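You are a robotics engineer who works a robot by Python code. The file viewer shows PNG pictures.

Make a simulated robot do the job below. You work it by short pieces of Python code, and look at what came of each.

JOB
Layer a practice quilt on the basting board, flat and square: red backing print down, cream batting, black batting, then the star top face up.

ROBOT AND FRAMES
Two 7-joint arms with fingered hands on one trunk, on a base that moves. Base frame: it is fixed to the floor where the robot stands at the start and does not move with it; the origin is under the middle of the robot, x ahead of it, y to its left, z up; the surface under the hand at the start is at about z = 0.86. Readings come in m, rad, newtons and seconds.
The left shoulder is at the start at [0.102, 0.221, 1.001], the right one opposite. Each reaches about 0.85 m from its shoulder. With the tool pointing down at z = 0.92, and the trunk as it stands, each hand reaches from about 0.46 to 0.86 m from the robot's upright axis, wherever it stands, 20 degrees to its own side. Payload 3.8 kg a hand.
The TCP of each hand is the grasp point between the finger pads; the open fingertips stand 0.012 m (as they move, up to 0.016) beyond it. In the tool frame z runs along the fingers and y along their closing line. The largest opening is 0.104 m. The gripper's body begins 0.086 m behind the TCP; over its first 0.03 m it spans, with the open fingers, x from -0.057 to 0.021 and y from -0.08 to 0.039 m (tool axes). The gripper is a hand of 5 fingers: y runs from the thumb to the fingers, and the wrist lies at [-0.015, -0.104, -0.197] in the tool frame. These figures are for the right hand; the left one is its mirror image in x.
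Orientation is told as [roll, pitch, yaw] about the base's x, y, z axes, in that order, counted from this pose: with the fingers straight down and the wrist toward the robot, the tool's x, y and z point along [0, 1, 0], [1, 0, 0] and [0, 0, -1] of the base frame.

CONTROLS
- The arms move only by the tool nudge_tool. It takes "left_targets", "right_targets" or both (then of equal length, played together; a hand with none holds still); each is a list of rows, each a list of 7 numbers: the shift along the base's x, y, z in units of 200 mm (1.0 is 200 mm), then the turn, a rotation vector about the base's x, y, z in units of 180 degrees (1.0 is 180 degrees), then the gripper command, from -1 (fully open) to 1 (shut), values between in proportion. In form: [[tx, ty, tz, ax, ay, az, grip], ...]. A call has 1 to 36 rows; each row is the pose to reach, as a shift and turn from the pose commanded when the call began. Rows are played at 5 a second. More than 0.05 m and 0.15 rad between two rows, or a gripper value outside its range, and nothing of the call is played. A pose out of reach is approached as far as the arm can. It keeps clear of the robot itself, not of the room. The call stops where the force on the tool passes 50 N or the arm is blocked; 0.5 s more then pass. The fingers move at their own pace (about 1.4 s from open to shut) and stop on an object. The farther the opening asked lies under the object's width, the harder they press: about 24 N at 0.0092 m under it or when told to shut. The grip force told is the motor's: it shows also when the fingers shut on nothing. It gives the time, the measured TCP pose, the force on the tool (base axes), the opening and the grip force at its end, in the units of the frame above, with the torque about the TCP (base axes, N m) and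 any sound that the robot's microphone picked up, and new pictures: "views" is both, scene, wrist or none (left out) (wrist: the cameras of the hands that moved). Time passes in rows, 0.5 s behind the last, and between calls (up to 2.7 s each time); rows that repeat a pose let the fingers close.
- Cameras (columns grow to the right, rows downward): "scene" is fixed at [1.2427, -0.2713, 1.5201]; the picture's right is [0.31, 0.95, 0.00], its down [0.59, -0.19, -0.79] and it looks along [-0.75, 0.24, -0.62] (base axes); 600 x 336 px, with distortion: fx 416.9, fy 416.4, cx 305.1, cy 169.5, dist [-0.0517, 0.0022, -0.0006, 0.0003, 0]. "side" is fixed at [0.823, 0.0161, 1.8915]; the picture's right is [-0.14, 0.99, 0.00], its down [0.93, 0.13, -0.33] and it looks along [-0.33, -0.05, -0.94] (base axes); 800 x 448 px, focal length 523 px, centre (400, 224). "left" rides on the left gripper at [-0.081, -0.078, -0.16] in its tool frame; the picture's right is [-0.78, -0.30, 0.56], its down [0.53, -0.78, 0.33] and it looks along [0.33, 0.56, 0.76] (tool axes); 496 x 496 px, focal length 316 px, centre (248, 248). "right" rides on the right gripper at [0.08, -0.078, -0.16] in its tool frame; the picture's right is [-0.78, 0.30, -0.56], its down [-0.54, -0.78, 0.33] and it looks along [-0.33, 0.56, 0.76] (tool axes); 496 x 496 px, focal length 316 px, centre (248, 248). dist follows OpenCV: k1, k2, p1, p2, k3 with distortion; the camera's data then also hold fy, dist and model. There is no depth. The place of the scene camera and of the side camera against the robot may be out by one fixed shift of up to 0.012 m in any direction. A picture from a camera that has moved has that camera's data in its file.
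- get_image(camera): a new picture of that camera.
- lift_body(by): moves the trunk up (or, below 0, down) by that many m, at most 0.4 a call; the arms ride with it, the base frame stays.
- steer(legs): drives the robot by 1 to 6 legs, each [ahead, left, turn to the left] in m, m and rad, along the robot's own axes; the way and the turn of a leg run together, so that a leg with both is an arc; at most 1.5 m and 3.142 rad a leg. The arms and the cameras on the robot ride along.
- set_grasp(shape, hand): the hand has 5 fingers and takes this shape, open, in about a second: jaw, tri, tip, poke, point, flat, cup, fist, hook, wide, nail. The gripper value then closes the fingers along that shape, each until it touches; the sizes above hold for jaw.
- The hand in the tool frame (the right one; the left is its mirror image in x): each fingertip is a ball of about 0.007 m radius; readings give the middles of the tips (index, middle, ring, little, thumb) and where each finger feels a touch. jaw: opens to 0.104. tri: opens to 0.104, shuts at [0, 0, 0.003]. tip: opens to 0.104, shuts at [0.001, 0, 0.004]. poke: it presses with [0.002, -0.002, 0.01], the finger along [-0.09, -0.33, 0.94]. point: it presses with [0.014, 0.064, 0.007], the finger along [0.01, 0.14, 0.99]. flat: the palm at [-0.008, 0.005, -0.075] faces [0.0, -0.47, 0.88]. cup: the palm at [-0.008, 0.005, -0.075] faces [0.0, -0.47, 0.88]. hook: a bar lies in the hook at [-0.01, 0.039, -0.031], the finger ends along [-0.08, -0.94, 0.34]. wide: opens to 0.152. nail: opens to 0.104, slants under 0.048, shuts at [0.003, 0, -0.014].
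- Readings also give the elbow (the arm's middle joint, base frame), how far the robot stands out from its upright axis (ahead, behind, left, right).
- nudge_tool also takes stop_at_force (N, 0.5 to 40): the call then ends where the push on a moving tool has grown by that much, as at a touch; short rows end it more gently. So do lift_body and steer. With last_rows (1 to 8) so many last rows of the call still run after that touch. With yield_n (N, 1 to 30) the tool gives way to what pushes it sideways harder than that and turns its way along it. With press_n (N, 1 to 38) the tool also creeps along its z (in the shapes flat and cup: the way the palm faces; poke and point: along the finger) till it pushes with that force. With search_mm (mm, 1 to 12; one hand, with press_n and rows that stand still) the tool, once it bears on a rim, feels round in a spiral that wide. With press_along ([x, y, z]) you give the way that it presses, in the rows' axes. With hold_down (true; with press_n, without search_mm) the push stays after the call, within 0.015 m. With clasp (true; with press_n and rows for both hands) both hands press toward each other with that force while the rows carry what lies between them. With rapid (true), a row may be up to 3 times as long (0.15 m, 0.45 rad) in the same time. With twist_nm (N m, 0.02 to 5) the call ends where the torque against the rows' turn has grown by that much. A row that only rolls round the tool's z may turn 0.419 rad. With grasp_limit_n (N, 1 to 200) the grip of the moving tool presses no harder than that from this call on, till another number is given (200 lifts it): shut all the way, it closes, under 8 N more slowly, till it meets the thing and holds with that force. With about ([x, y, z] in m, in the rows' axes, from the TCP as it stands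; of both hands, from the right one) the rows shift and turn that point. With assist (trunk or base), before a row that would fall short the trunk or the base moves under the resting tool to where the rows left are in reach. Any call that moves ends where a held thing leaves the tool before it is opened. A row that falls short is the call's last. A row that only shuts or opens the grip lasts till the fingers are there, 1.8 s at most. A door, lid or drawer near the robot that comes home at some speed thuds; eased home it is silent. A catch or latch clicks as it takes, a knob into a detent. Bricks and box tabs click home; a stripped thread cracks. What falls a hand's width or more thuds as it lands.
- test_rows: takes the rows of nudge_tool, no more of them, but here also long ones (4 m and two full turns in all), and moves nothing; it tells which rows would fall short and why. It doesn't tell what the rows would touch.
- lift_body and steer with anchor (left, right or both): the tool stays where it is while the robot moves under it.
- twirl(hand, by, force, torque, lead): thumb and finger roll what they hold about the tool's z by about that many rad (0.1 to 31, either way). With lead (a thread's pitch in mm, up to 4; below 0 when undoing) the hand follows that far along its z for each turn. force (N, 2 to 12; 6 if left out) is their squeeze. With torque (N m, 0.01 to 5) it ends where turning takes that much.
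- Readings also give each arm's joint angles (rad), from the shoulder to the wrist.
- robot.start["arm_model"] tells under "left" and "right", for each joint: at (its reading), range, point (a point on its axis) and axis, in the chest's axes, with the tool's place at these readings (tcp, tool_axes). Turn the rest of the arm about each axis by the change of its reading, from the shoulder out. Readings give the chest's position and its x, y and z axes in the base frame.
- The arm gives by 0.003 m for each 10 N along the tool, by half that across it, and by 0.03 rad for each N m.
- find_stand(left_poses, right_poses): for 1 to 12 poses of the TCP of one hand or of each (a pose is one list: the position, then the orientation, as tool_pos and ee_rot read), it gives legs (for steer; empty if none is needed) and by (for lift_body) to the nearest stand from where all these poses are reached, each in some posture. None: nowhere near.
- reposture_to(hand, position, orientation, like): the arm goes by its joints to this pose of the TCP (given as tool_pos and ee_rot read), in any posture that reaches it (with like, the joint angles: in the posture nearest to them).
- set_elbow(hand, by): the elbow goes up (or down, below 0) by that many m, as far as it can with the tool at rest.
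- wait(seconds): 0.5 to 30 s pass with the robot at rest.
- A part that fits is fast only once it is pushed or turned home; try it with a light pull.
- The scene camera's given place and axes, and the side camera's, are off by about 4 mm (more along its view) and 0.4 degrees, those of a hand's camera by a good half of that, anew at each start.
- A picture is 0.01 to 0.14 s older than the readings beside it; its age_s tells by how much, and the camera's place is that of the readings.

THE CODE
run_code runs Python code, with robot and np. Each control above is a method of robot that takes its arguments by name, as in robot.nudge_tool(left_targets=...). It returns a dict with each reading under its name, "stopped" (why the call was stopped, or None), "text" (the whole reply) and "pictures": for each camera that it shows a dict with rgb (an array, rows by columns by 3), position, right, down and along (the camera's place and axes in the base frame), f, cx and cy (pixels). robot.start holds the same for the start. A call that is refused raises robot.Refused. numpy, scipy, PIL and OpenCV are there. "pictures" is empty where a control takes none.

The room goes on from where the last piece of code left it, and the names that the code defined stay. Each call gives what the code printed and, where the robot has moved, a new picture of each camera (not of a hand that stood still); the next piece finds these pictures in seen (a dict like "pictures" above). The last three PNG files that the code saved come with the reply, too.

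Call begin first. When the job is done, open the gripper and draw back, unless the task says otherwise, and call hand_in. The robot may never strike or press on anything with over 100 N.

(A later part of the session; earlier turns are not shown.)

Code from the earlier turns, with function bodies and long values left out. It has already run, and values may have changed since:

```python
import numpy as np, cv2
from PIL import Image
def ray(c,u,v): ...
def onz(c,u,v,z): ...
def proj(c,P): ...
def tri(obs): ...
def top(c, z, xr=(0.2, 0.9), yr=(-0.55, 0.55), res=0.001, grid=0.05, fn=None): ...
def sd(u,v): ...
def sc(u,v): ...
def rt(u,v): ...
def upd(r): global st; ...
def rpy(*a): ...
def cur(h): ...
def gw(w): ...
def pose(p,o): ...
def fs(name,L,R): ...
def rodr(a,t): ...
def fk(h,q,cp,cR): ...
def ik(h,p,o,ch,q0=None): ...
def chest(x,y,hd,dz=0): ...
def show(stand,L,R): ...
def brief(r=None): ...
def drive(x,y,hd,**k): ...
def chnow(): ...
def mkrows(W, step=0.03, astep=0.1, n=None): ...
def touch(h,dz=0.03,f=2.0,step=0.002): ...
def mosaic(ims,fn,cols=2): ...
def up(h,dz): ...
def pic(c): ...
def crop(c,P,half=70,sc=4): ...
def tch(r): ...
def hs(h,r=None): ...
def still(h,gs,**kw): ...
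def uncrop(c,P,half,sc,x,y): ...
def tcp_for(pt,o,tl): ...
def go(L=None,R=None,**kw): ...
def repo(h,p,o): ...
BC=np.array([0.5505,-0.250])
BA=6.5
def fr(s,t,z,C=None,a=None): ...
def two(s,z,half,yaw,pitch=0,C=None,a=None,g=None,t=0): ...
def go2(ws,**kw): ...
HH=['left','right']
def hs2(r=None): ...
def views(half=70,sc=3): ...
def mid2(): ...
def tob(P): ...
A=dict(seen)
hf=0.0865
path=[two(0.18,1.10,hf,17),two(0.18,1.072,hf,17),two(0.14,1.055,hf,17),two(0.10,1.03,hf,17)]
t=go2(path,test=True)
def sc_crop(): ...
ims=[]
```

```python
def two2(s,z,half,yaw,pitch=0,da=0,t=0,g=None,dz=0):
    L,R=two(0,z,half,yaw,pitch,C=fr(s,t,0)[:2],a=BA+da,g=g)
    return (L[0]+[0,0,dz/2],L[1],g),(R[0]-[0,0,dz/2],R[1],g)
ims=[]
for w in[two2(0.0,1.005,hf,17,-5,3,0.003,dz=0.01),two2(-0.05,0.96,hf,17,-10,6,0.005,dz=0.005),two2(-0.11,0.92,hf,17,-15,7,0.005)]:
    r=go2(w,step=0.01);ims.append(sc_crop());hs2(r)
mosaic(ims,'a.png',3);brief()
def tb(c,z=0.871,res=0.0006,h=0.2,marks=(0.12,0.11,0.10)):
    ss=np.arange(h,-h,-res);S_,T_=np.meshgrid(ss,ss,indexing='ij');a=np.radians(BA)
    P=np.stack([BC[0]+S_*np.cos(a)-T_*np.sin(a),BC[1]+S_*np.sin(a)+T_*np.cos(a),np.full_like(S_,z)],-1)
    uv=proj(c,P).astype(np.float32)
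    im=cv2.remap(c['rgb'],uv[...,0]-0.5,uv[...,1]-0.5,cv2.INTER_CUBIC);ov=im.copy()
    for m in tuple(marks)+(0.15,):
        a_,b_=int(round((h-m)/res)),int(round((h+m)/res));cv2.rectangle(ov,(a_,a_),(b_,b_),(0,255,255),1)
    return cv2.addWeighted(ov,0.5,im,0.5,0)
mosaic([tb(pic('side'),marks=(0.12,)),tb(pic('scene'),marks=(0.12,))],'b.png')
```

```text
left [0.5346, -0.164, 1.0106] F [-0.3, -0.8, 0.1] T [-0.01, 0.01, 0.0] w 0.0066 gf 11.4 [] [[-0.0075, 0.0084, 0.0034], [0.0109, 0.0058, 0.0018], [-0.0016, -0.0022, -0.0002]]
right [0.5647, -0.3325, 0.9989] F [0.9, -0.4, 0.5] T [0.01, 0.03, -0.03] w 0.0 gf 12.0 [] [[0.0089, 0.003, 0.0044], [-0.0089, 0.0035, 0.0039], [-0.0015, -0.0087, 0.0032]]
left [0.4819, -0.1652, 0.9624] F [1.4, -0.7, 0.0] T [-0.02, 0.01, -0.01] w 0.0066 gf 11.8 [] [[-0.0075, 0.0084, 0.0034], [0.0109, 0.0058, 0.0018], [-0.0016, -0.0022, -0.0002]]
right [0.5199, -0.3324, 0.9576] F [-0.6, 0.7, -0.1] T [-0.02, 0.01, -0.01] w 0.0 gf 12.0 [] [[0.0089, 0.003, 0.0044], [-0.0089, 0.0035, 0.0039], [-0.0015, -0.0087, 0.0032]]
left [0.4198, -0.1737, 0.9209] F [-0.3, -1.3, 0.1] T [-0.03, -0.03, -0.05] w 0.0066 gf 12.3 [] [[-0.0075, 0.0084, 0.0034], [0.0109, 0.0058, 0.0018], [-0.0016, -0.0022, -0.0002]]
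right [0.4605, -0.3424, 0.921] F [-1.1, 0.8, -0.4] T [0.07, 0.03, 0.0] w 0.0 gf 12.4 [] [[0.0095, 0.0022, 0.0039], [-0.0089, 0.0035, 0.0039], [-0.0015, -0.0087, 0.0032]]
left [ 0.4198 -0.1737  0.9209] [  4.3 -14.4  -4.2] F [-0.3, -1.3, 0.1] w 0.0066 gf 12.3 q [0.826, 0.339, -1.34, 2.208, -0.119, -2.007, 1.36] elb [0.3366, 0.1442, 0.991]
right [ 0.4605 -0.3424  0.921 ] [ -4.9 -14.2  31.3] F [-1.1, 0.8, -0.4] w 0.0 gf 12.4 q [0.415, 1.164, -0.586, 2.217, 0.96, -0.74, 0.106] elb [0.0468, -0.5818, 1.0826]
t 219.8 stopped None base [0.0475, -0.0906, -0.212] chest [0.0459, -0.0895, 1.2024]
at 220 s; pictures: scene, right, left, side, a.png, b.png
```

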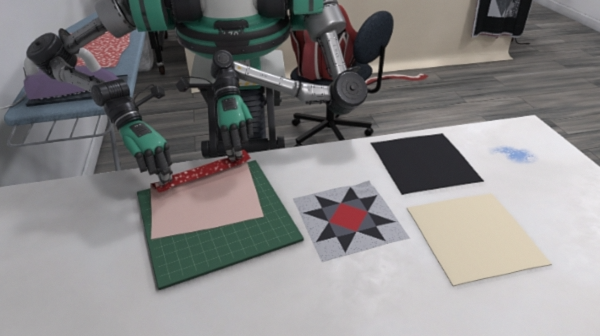

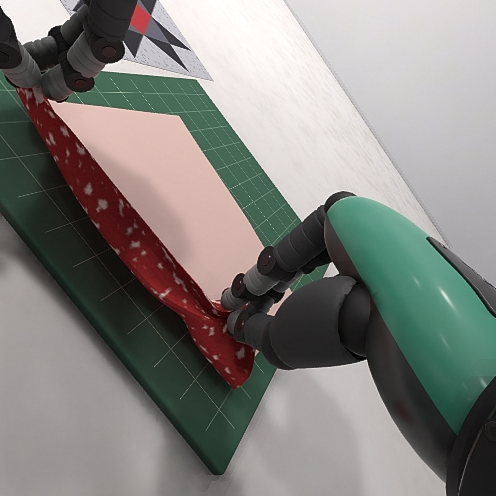

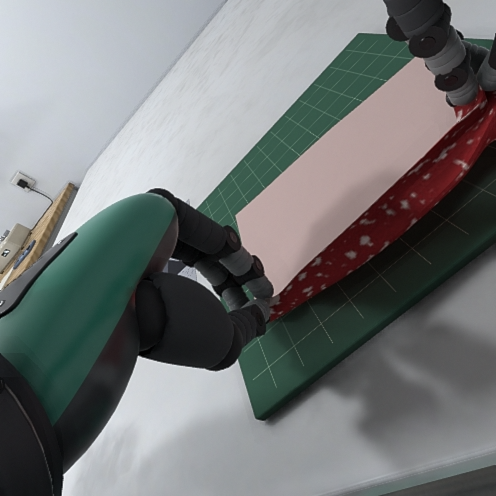

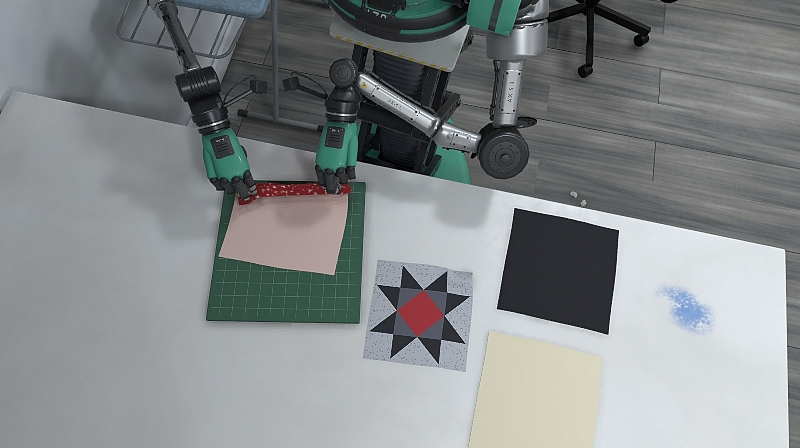

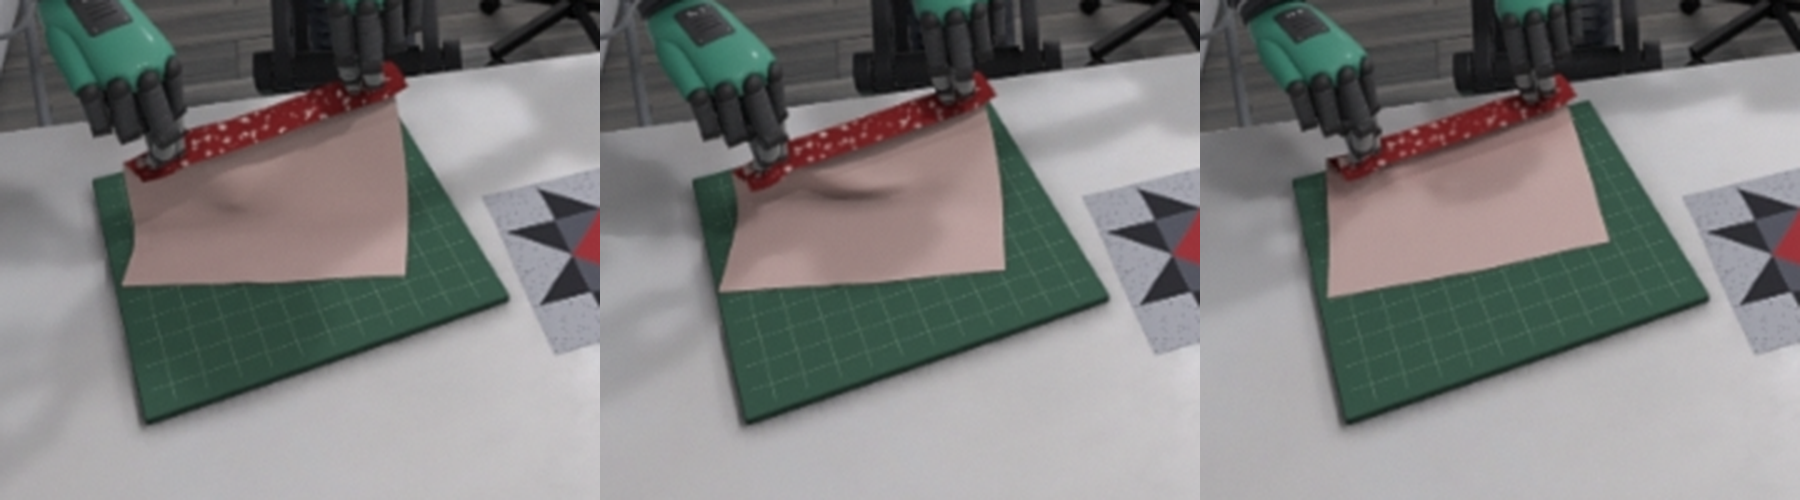

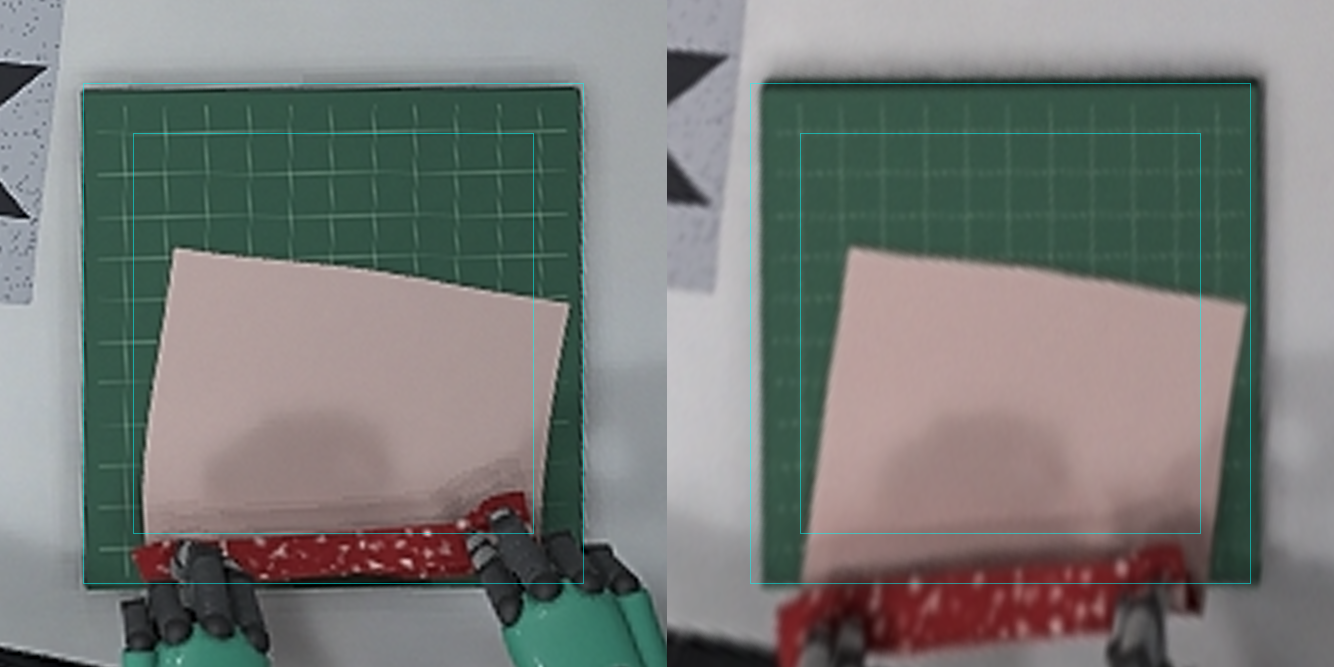

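```python
r=upd(robot.steer(legs=[[-0.07,0.0,0.0]],anchor='both'));brief()
r=go2(two2(-0.135,0.912,hf,17,-15,5,0.005),step=0.01);hs2(r);brief()
mosaic([tb(pic('side'),marks=(0.12,),h=0.24,res=0.0008),tb(pic('scene'),marks=(0.12,),h=0.24,res=0.0008)],'b.png')
```

```text
left [ 0.42   -0.1724  0.9208] [  4.4 -14.3  -4.2] F [0.8, -1.2, -0.4] w 0.0066 gf 12.2 q [0.887, 0.333, -1.248, 2.03, -0.033, -1.845, 1.3] elb [0.2813, 0.1563, 1.0061]
right [ 0.4595 -0.3417  0.9204] [ -4.8 -14.1  31.6] F [-0.9, 1.8, -0.1] w 0.0 gf 11.9 q [0.609, 0.958, -0.654, 1.951, 1.051, -0.826, -0.084] elb [0.0257, -0.5458, 1.0518]
t 221.7 stopped None base [-0.019, -0.0734, -0.211] chest [-0.0237, -0.0741, 1.2014]
left [0.3994, -0.1745, 0.9128] F [0.8, -1.5, 0.2] T [-0.02, -0.02, 0.04] w 0.0066 gf 12.2 [] [[-0.0075, 0.0084, 0.0034], [0.0109, 0.0058, 0.0018], [-0.0016, -0.0022, -0.0002]]
right [0.4341, -0.3448, 0.9105] F [-0.1, 1.2, 0.2] T [0.01, -0.01, 0.01] w 0.0 gf 12.4 [] [[0.0095, 0.0022, 0.0039], [-0.0089, 0.0035, 0.0039], [-0.0015, -0.0087, 0.0032]]
left [ 0.3994 -0.1745  0.9128] [  4.4 -14.4  -6.2] F [0.8, -1.5, 0.2] w 0.0066 gf 12.2 q [0.857, 0.337, -1.288, 2.072, -0.066, -1.852, 1.311] elb [0.2747, 0.1581, 0.9977]
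right [ 0.4341 -0.3448  0.9105] [ -4.5 -14.6  29.3] F [-0.1, 1.2, 0.2] w 0.0 gf 12.4 q [0.503, 1.042, -0.621, 2.047, 0.988, -0.763, 0.016] elb [0.0023, -0.5573, 1.06]
t 222.6 stopped None base [-0.0188, -0.0735, -0.211] chest [-0.0233, -0.0743, 1.2014]
at 223 s; pictures: scene, right, left, side, b.png
```

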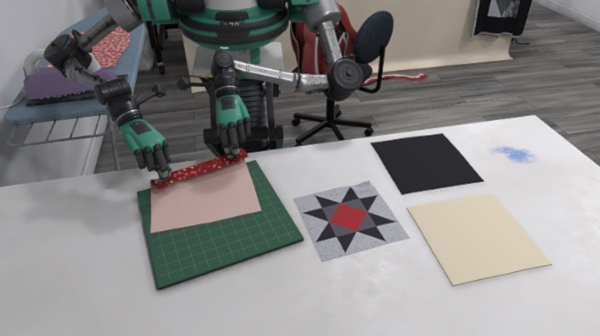

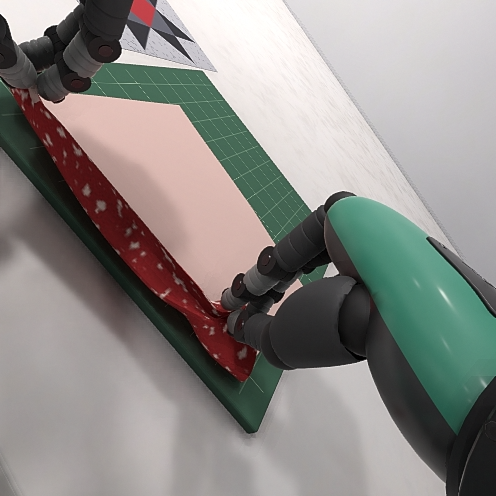

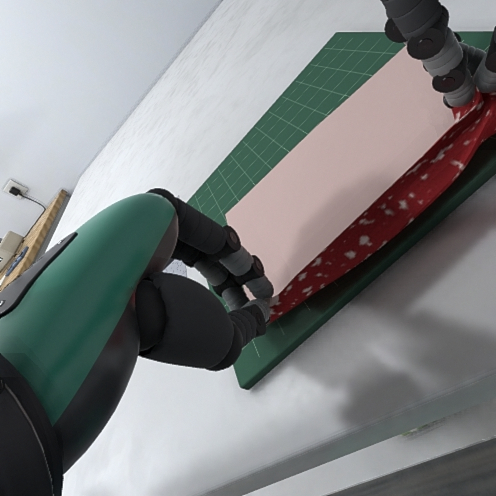

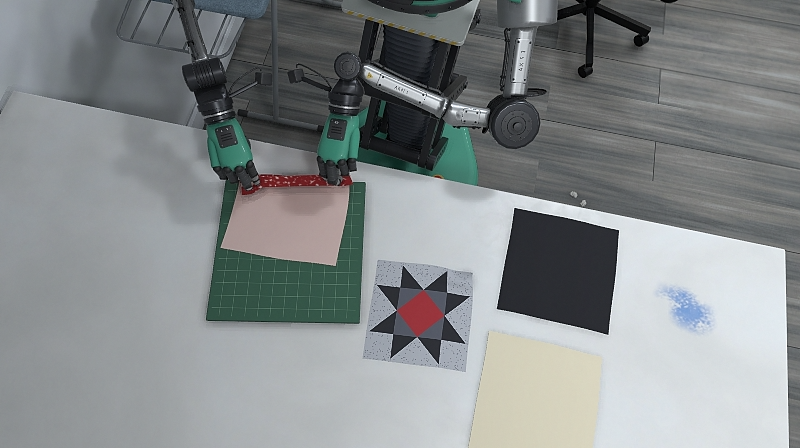

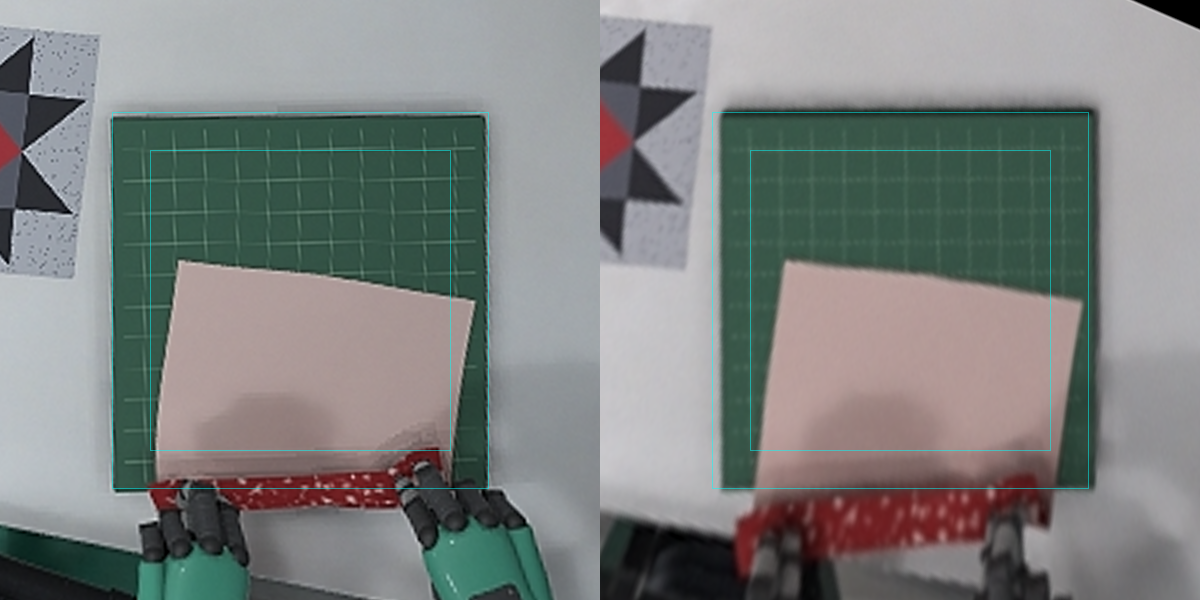

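```python
r=go2(two2(-0.145,0.912,hf,17,-15,5,0.005,g=gw(0.05)),n=2)
r=still(HH,[gw(0.05)]*3);hs2(r)
i1=sc_crop()
r=go2(two2(-0.14,0.97,hf+0.01,17,-5,5,0.005),step=0.012)
mosaic([i1,sc_crop()],'a.png');brief()
```

```text
left [0.3876, -0.1782, 0.9102] F [0.1, 0.1, 0.5] T [0.01, 0.0, -0.03] w 0.05 gf 0.1 [] [[-0.0075, 0.0315, 0.0046], [0.0077, 0.0323, 0.0042], [0.0001, -0.0333, 0.0026]]
right [0.4229, -0.3474, 0.9124] F [-0.5, 0.7, 0.6] T [-0.03, 0.01, 0.02] w 0.0506 gf 0.0 [] [[0.0087, 0.0325, 0.0041], [-0.0091, 0.0321, 0.0023], [0.0002, -0.0321, 0.0024]]
left [ 0.3923 -0.1661  0.971 ] [ 1.5 -4.9 -5.5] F [-1.4, 0.2, -0.3] w 0.05 gf 0.2 q [0.894, 0.302, -1.066, 2.14, 0.185, -1.991, 1.21] elb [0.2876, 0.1504, 1.0094]
right [ 0.4293 -0.3543  0.9712] [-1.7 -4.5 28.4] F [-0.7, 0.0, -0.5] w 0.0506 gf 0.1 q [0.74, 0.997, -0.614, 2.019, 1.154, -1.138, 0.031] elb [0.0409, -0.5546, 1.0773]
t 225.9 stopped None base [-0.0188, -0.0735, -0.211] chest [-0.0238, -0.0749, 1.2013]
at 226 s; pictures: scene, right, left, side, a.png
```

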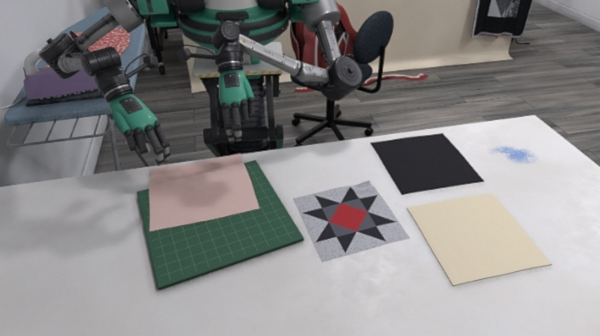

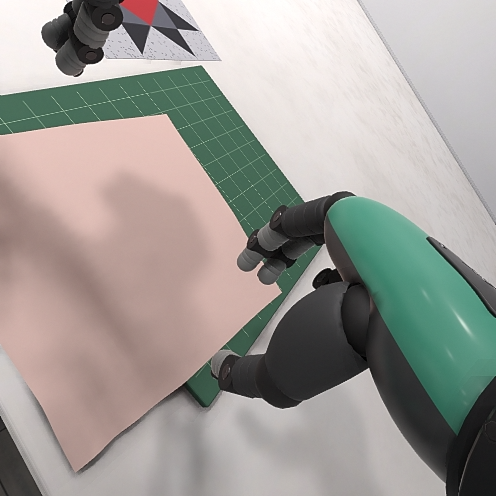

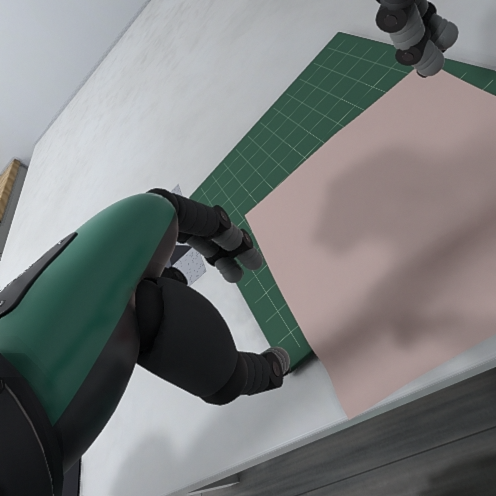

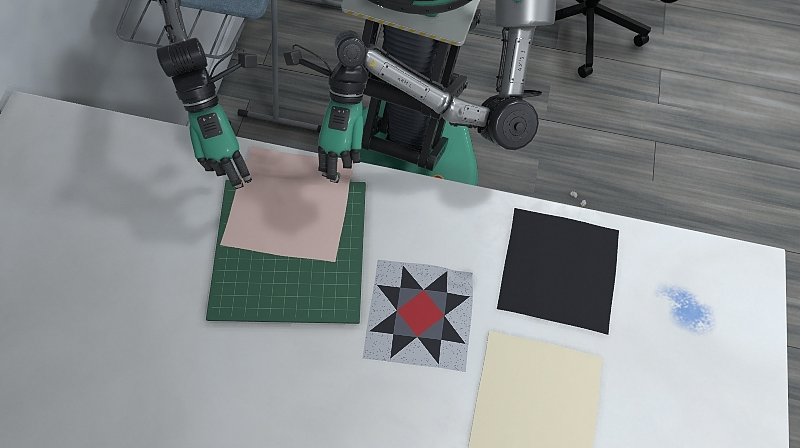

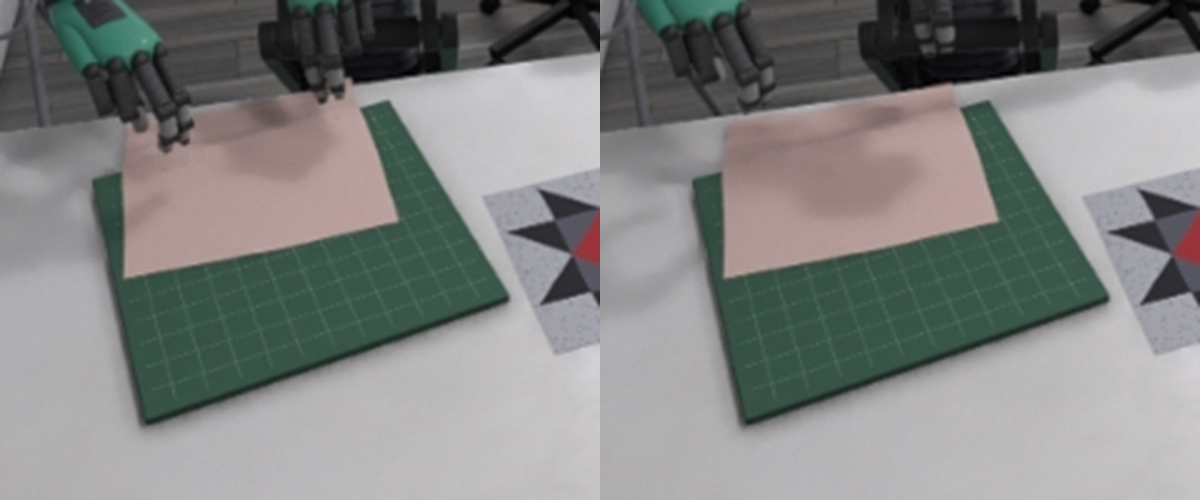

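```python
drive(0.03,-0.085,-12)
go(L=((0.50,-0.04,1.02),rpy(0,0,-20),gw(0.004)),R=((0.52,-0.47,1.02),rpy(0,0,25),gw(0.004)))
from scipy.ndimage import map_coordinates
def edges(c,s0,t0,a0,half,z,rng=0.008,which='FLNR',span=0.8,ch=None,sign=None):
    # fit the four edges of a square (board frame); gives per edge: offset along its normal, slope in deg, rms
    im=cv2.GaussianBlur(c['rgb'].astype(np.float32),(0,0),0.6);out={}
    for nm,ang in(('F',0),('L',90),('N',180),('R',270)):
        if nm not in which: continue
        th=np.radians(a0+ang);n=np.array([np.cos(th),np.sin(th)]);m=np.array([-n[1],n[0]])
        us=np.linspace(-half*span,half*span,41);ds=np.arange(-rng,rng,0.0002)
        Q=np.array([s0,t0])+n*(half+ds[None,:,None])+m*us[:,None,None]
        a=np.radians(BA);P=np.stack([BC[0]+Q[...,0]*np.cos(a)-Q[...,1]*np.sin(a),BC[1]+Q[...,0]*np.sin(a)+Q[...,1]*np.cos(a),np.full(Q.shape[:2],z)],-1)
        uv=proj(c,P)-0.5
        V=np.stack([map_coordinates(im[...,k],[uv[...,1],uv[...,0]],order=3,mode='nearest') for k in range(3)],-1)
        g=np.gradient(V,axis=1)
        g=np.linalg.norm(g,axis=-1) if ch is None else g@np.array(ch,float)
        d=ds[np.argmax(g,1)];ok=np.ones(len(us),bool)
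        for it in range(4):
            k=np.polyfit(us[ok],d[ok],1);e=d-np.polyval(k,us);ok=np.abs(e)<max(0.0007,2.5*np.median(np.abs(e)))
        out[nm]=(float(np.array([s0,t0])@n+half+k[1]),float(a0-np.degrees(k[0])),float(np.std(e[ok])),int(ok.sum()))
    return out
def pe(o): print({k:(round(v[0],4),round(v[1],1),round(v[2],4),v[3]) for k,v in o.items()})
c=pic('side')
pe(edges(c,0,0,0,0.15,0.870,which='FLR'))
pe(edges(c,-0.105,-0.005,-7.5,0.12,0.871,rng=0.012,which='FLR'))
mosaic([tb(c,marks=(0.12,),h=0.26,res=0.0008)],'b.png',1)
```

```text
{'F': (0.1474, 0.4, 0.0004, 41), 'L': (0.1506, 0.3, 0.0004, 41), 'R': (0.1494, 0.3, 0.0004, 41)}
{'F': (0.0136, -7.2, 0.0011, 41), 'L': (0.0978, -6.8, 0.0005, 32), 'R': (0.1401, -7.2, 0.0004, 30)}
at 229 s; pictures: scene, right, left, side, b.png
```

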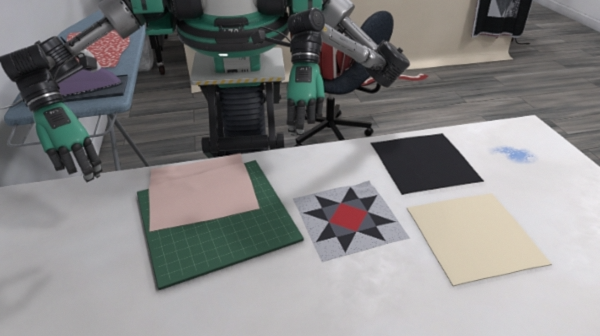

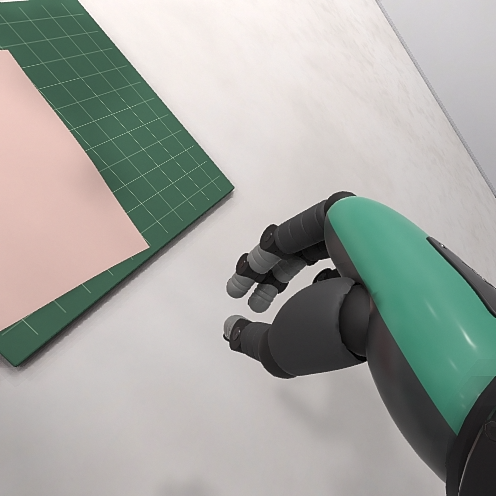

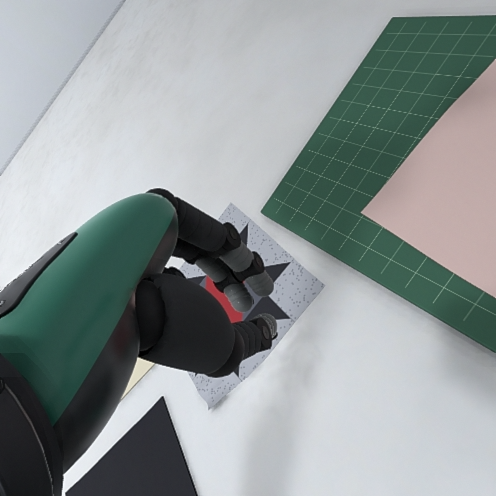

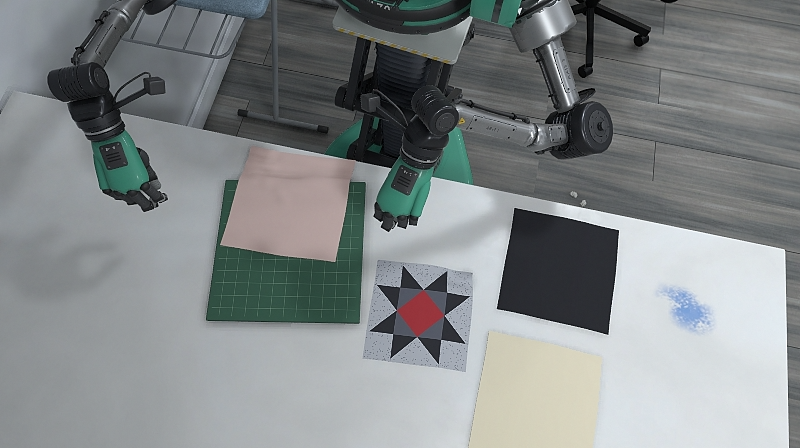

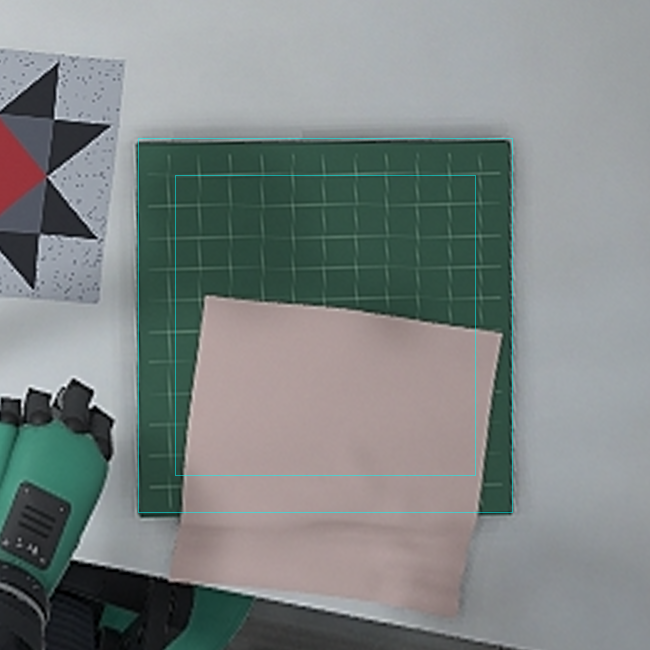

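```python
def loc(c,sl,z,half,yaw,pitch=0,g=None):
    # c=(s,t,angle) of the cloth in the board frame; sl = place along its own forward axis
    return two(sl,z,half,yaw,pitch,C=fr(c[0],c[1],0)[:2],a=BA+c[2],g=g)
c0=(-0.105,-0.0085,-7.4)
go2(loc(c0,0.09,0.93,0.085,22));go2(loc(c0,0.09,0.887,0.085,22),step=0.012)
r=still(HH,[gw(0.004)]*7,press_n=3.5);hs2(r);mid2()
z=(cur('left')[0][2]+cur('right')[0][2])/2
w=loc((0,0,0),0.09,z,0.085,22)
w=((np.r_[w[0][0][:2],cur('left')[0][2]],w[0][1]),(np.r_[w[1][0][:2],cur('right')[0][2]],w[1][1]))
r=go2(w,step=0.007,press_n=3.5);hs2(r);mid2()
go(L=up('left',0.04),R=up('right',0.04),step=0.008)
def away(): return go(L=((0.52,-0.0,1.02),rpy(0,0,-25)),R=((0.54,-0.49,1.02),rpy(0,0,25)))
away()
c=pic('side');pe(edges(c,-0.003,0,0.3,0.12,0.871,rng=0.012))
mosaic([tb(c,marks=(0.12,)),tb(pic('scene'),marks=(0.12,))],'b.png',2)
```

```text
left [0.5369, -0.1886, 0.881] F [-0.2, 0.8, 3.3] T [-0.02, 0.01, -0.04] w 0.0037 gf 0.1 [] [[-0.0079, 0.0064, 0.0029], [0.0091, 0.0064, 0.0031], [-0.0011, -0.0053, 0.0018]]
right [0.5375, -0.3584, 0.8813] F [1.4, 0.0, 2.6] T [0.0, -0.01, 0.03] w 0.0036 gf 0.1 [] [[0.008, 0.0056, 0.0036], [-0.0089, 0.0062, 0.0032], [0.0008, -0.0047, 0.0014]]
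s -0.0159 t -0.0218 z 0.8811 half 0.0849 ang 0.2 dz -0.0003
left [0.6298, -0.155, 0.8817] F [-0.6, -1.0, 2.8] T [-0.01, 0.01, -0.01] w 0.005 gf 0.0 [] [[-0.0084, 0.0092, 0.0038], [0.009, 0.0091, 0.0037], [-0.0004, -0.0102, 0.0027]]
right [0.6481, -0.3247, 0.8824] F [-0.2, -0.5, 2.1] T [0.01, 0.04, -0.01] w 0.0046 gf 0.1 [] [[0.0088, 0.0081, 0.0042], [-0.0097, 0.0086, 0.0041], [-0.0001, -0.0098, 0.0032]]
s 0.0890 t 0.0001 z 0.8821 half 0.0853 ang 6.2 dz -0.0007
{'F': (0.1119, -2.6, 0.0013, 41), 'L': (0.1244, -1.7, 0.0007, 39), 'N': (0.1237, -2.4, 0.0007, 36), 'R': (0.1134, -2.6, 0.0004, 39)}
at 242 s; pictures: scene, right, left, side, b.png
```

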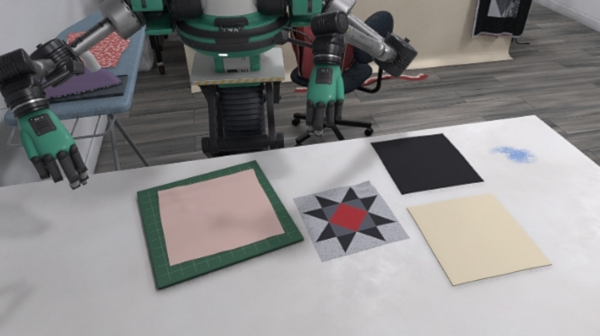

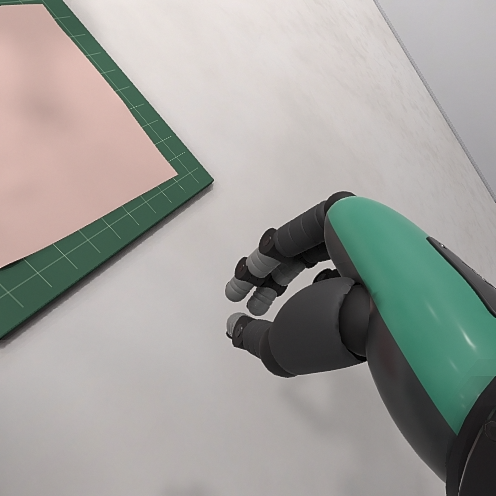

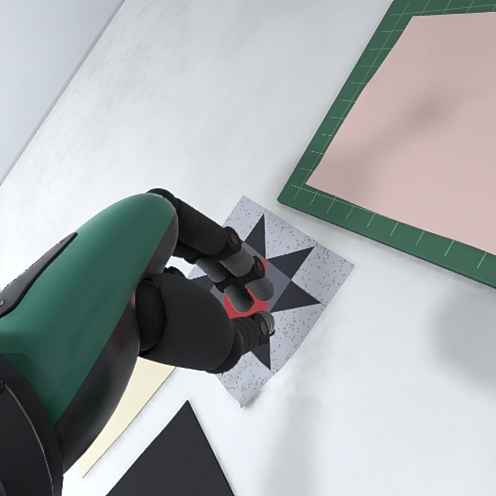

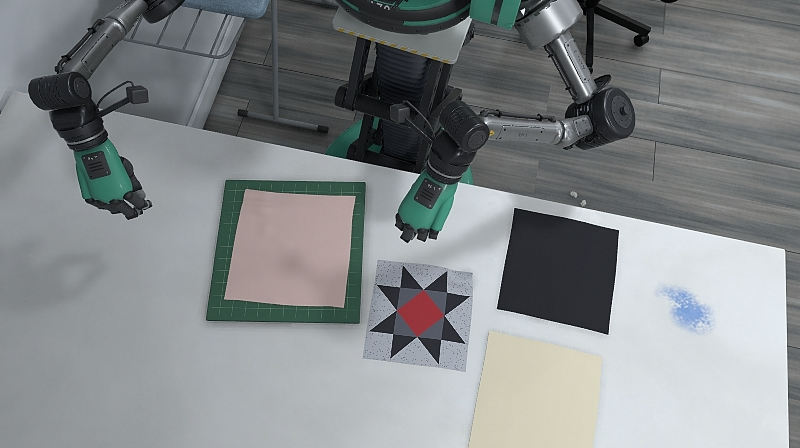

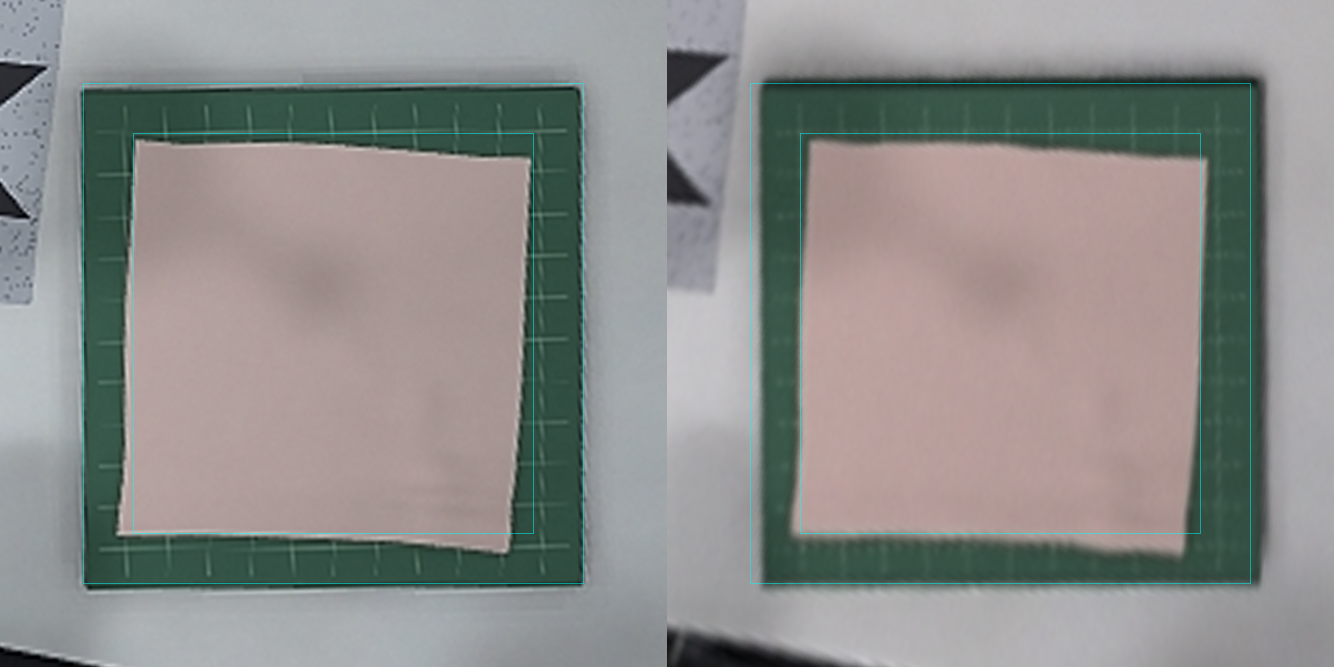

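```python
def keepz(w): return ((np.r_[w[0][0][:2],cur('left')[0][2]],w[0][1]),(np.r_[w[1][0][:2],cur('right')[0][2]],w[1][1]))
def slide(c0,c1,sl,half,zs,f=3.5,spread=0.0,yaw=22):
    go2(loc(c0,sl,zs+0.06,half,yaw,g=gw(0.004)));go2(loc(c0,sl,zs+0.017,half,yaw),step=0.012)
    r=still(HH,[gw(0.004)]*8,press_n=f);hs2(r)
    pl,pr=cur('left')[0],cur('right')[0]
    a,b=loc(c0,sl,0,half,yaw),loc(c1,sl,0,half+spread,yaw)
    r=go2(((pl+b[0][0]-a[0][0],b[0][1]),(pr+b[1][0]-a[1][0],b[1][1])),step=0.003,n=4,press_n=f);hs2(r)
    go(L=up('left',0.04),R=up('right',0.04),step=0.008)
slide((-0.003,0.005,-2.6),(0.0005,-0.0005,0.4),0.0,0.092,0.871,spread=0.001)
away()
c=pic('side');pe(edges(c,-0.003,0,0.3,0.12,0.871,rng=0.012))
mosaic([tb(c,marks=(0.12,)),tb(pic('scene'),marks=(0.12,))],'b.png',2)
```

```text
left [0.5397, -0.1542, 0.8828] F [-0.7, 0.0, 3.5] T [-0.01, -0.02, -0.03] w 0.0035 gf 0.0 [] [[-0.0088, 0.0079, 0.0041], [0.0091, 0.0086, 0.0051], [-0.0004, -0.0102, 0.0027]]
right [0.555, -0.3352, 0.883] F [-0.1, 0.7, 4.0] T [0.05, 0.02, 0.01] w 0.0042 gf 0.1 [] [[0.0088, 0.0081, 0.0042], [-0.0097, 0.0086, 0.0041], [0.0001, -0.0102, 0.0028]]
left [0.5391, -0.1566, 0.8823] F [-1.3, 0.3, 2.1] T [0.03, -0.01, 0.03] w 0.0053 gf 0.2 [] [[-0.0087, 0.0088, 0.004], [0.009, 0.0094, 0.0043], [-0.0004, -0.0102, 0.0027]]
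right [0.5626, -0.3407, 0.883] F [-1.5, 0.7, 4.0] T [0.02, 0.06, -0.03] w 0.0028 gf 0.1 [] [[0.0088, 0.0081, 0.0042], [-0.0097, 0.0086, 0.0041], [0.0012, -0.0098, 0.0037]]
{'F': (0.1143, -0.6, 0.0008, 36), 'L': (0.1201, 1.2, 0.0007, 38), 'N': (0.1193, -0.2, 0.0006, 34), 'R': (0.1185, 0.5, 0.0005, 35)}
at 251 s; pictures: scene, side, b.png
```

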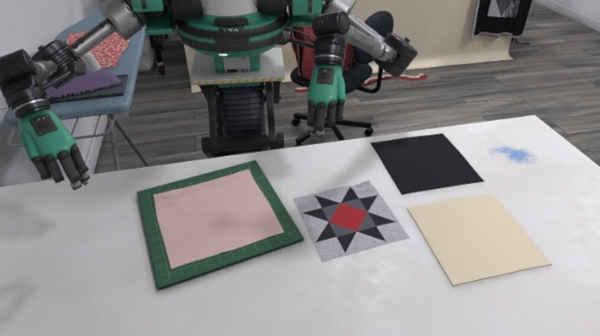

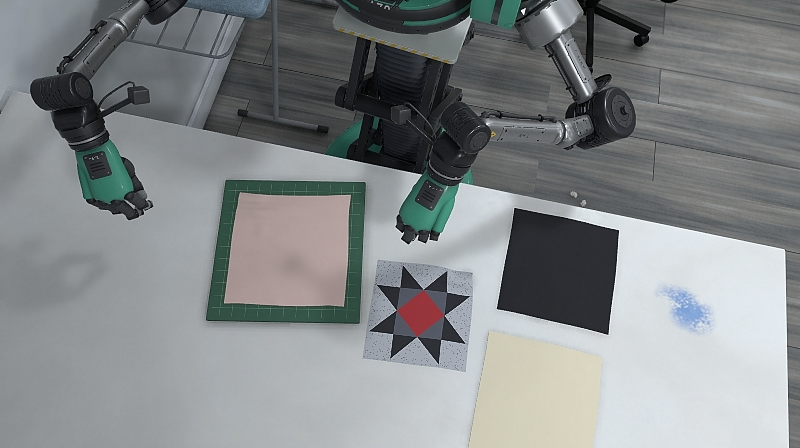

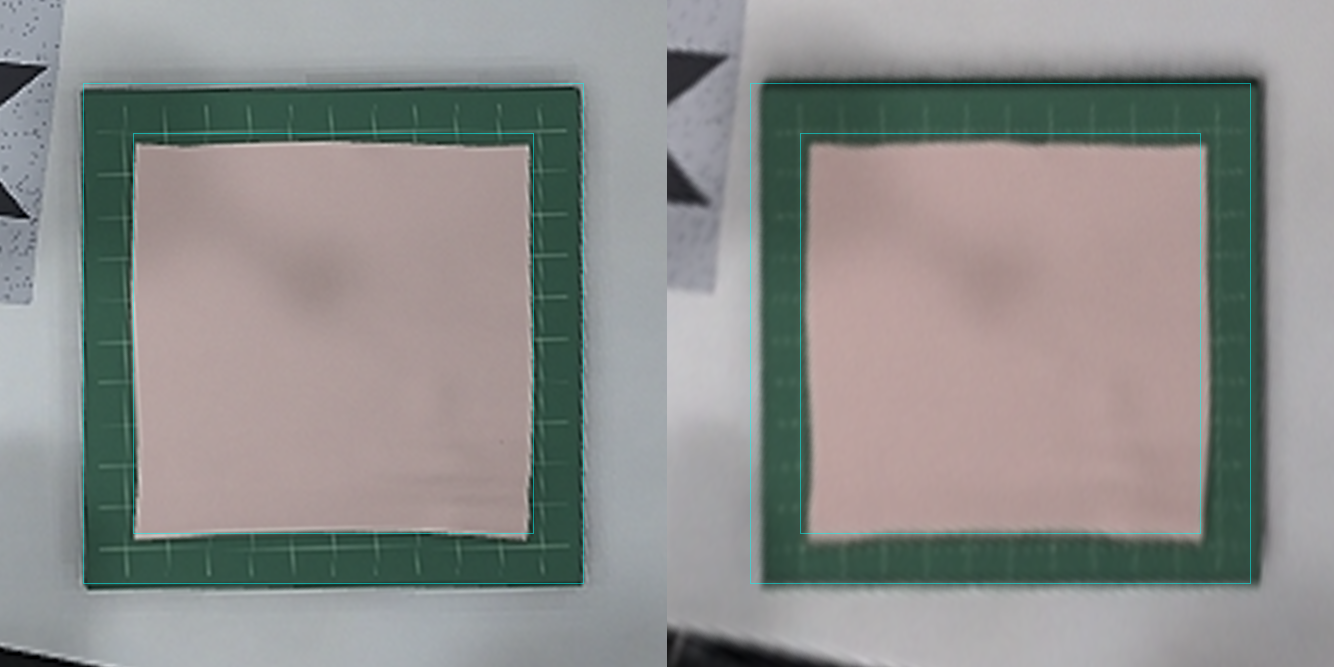

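```python
go(L=(fr(-0.08,0.19,0.93),rpy(0,0,-35)),R=(fr(-0.08,-0.19,0.93),rpy(0,0,45)))
A={c:pic(c) for c in('left','right','side','scene')}
mosaic([crop(A['left'],fr(-0.09,0.06,0.871),110,3),crop(A['right'],fr(-0.09,-0.06,0.871),110,3)],'a.png')
mosaic([tb(A['left'],marks=(0.12,)),tb(A['right'],marks=(0.12,))],'b.png',2)
```

```text
at 253 s; pictures: scene, right, left, side, a.png, b.png
```

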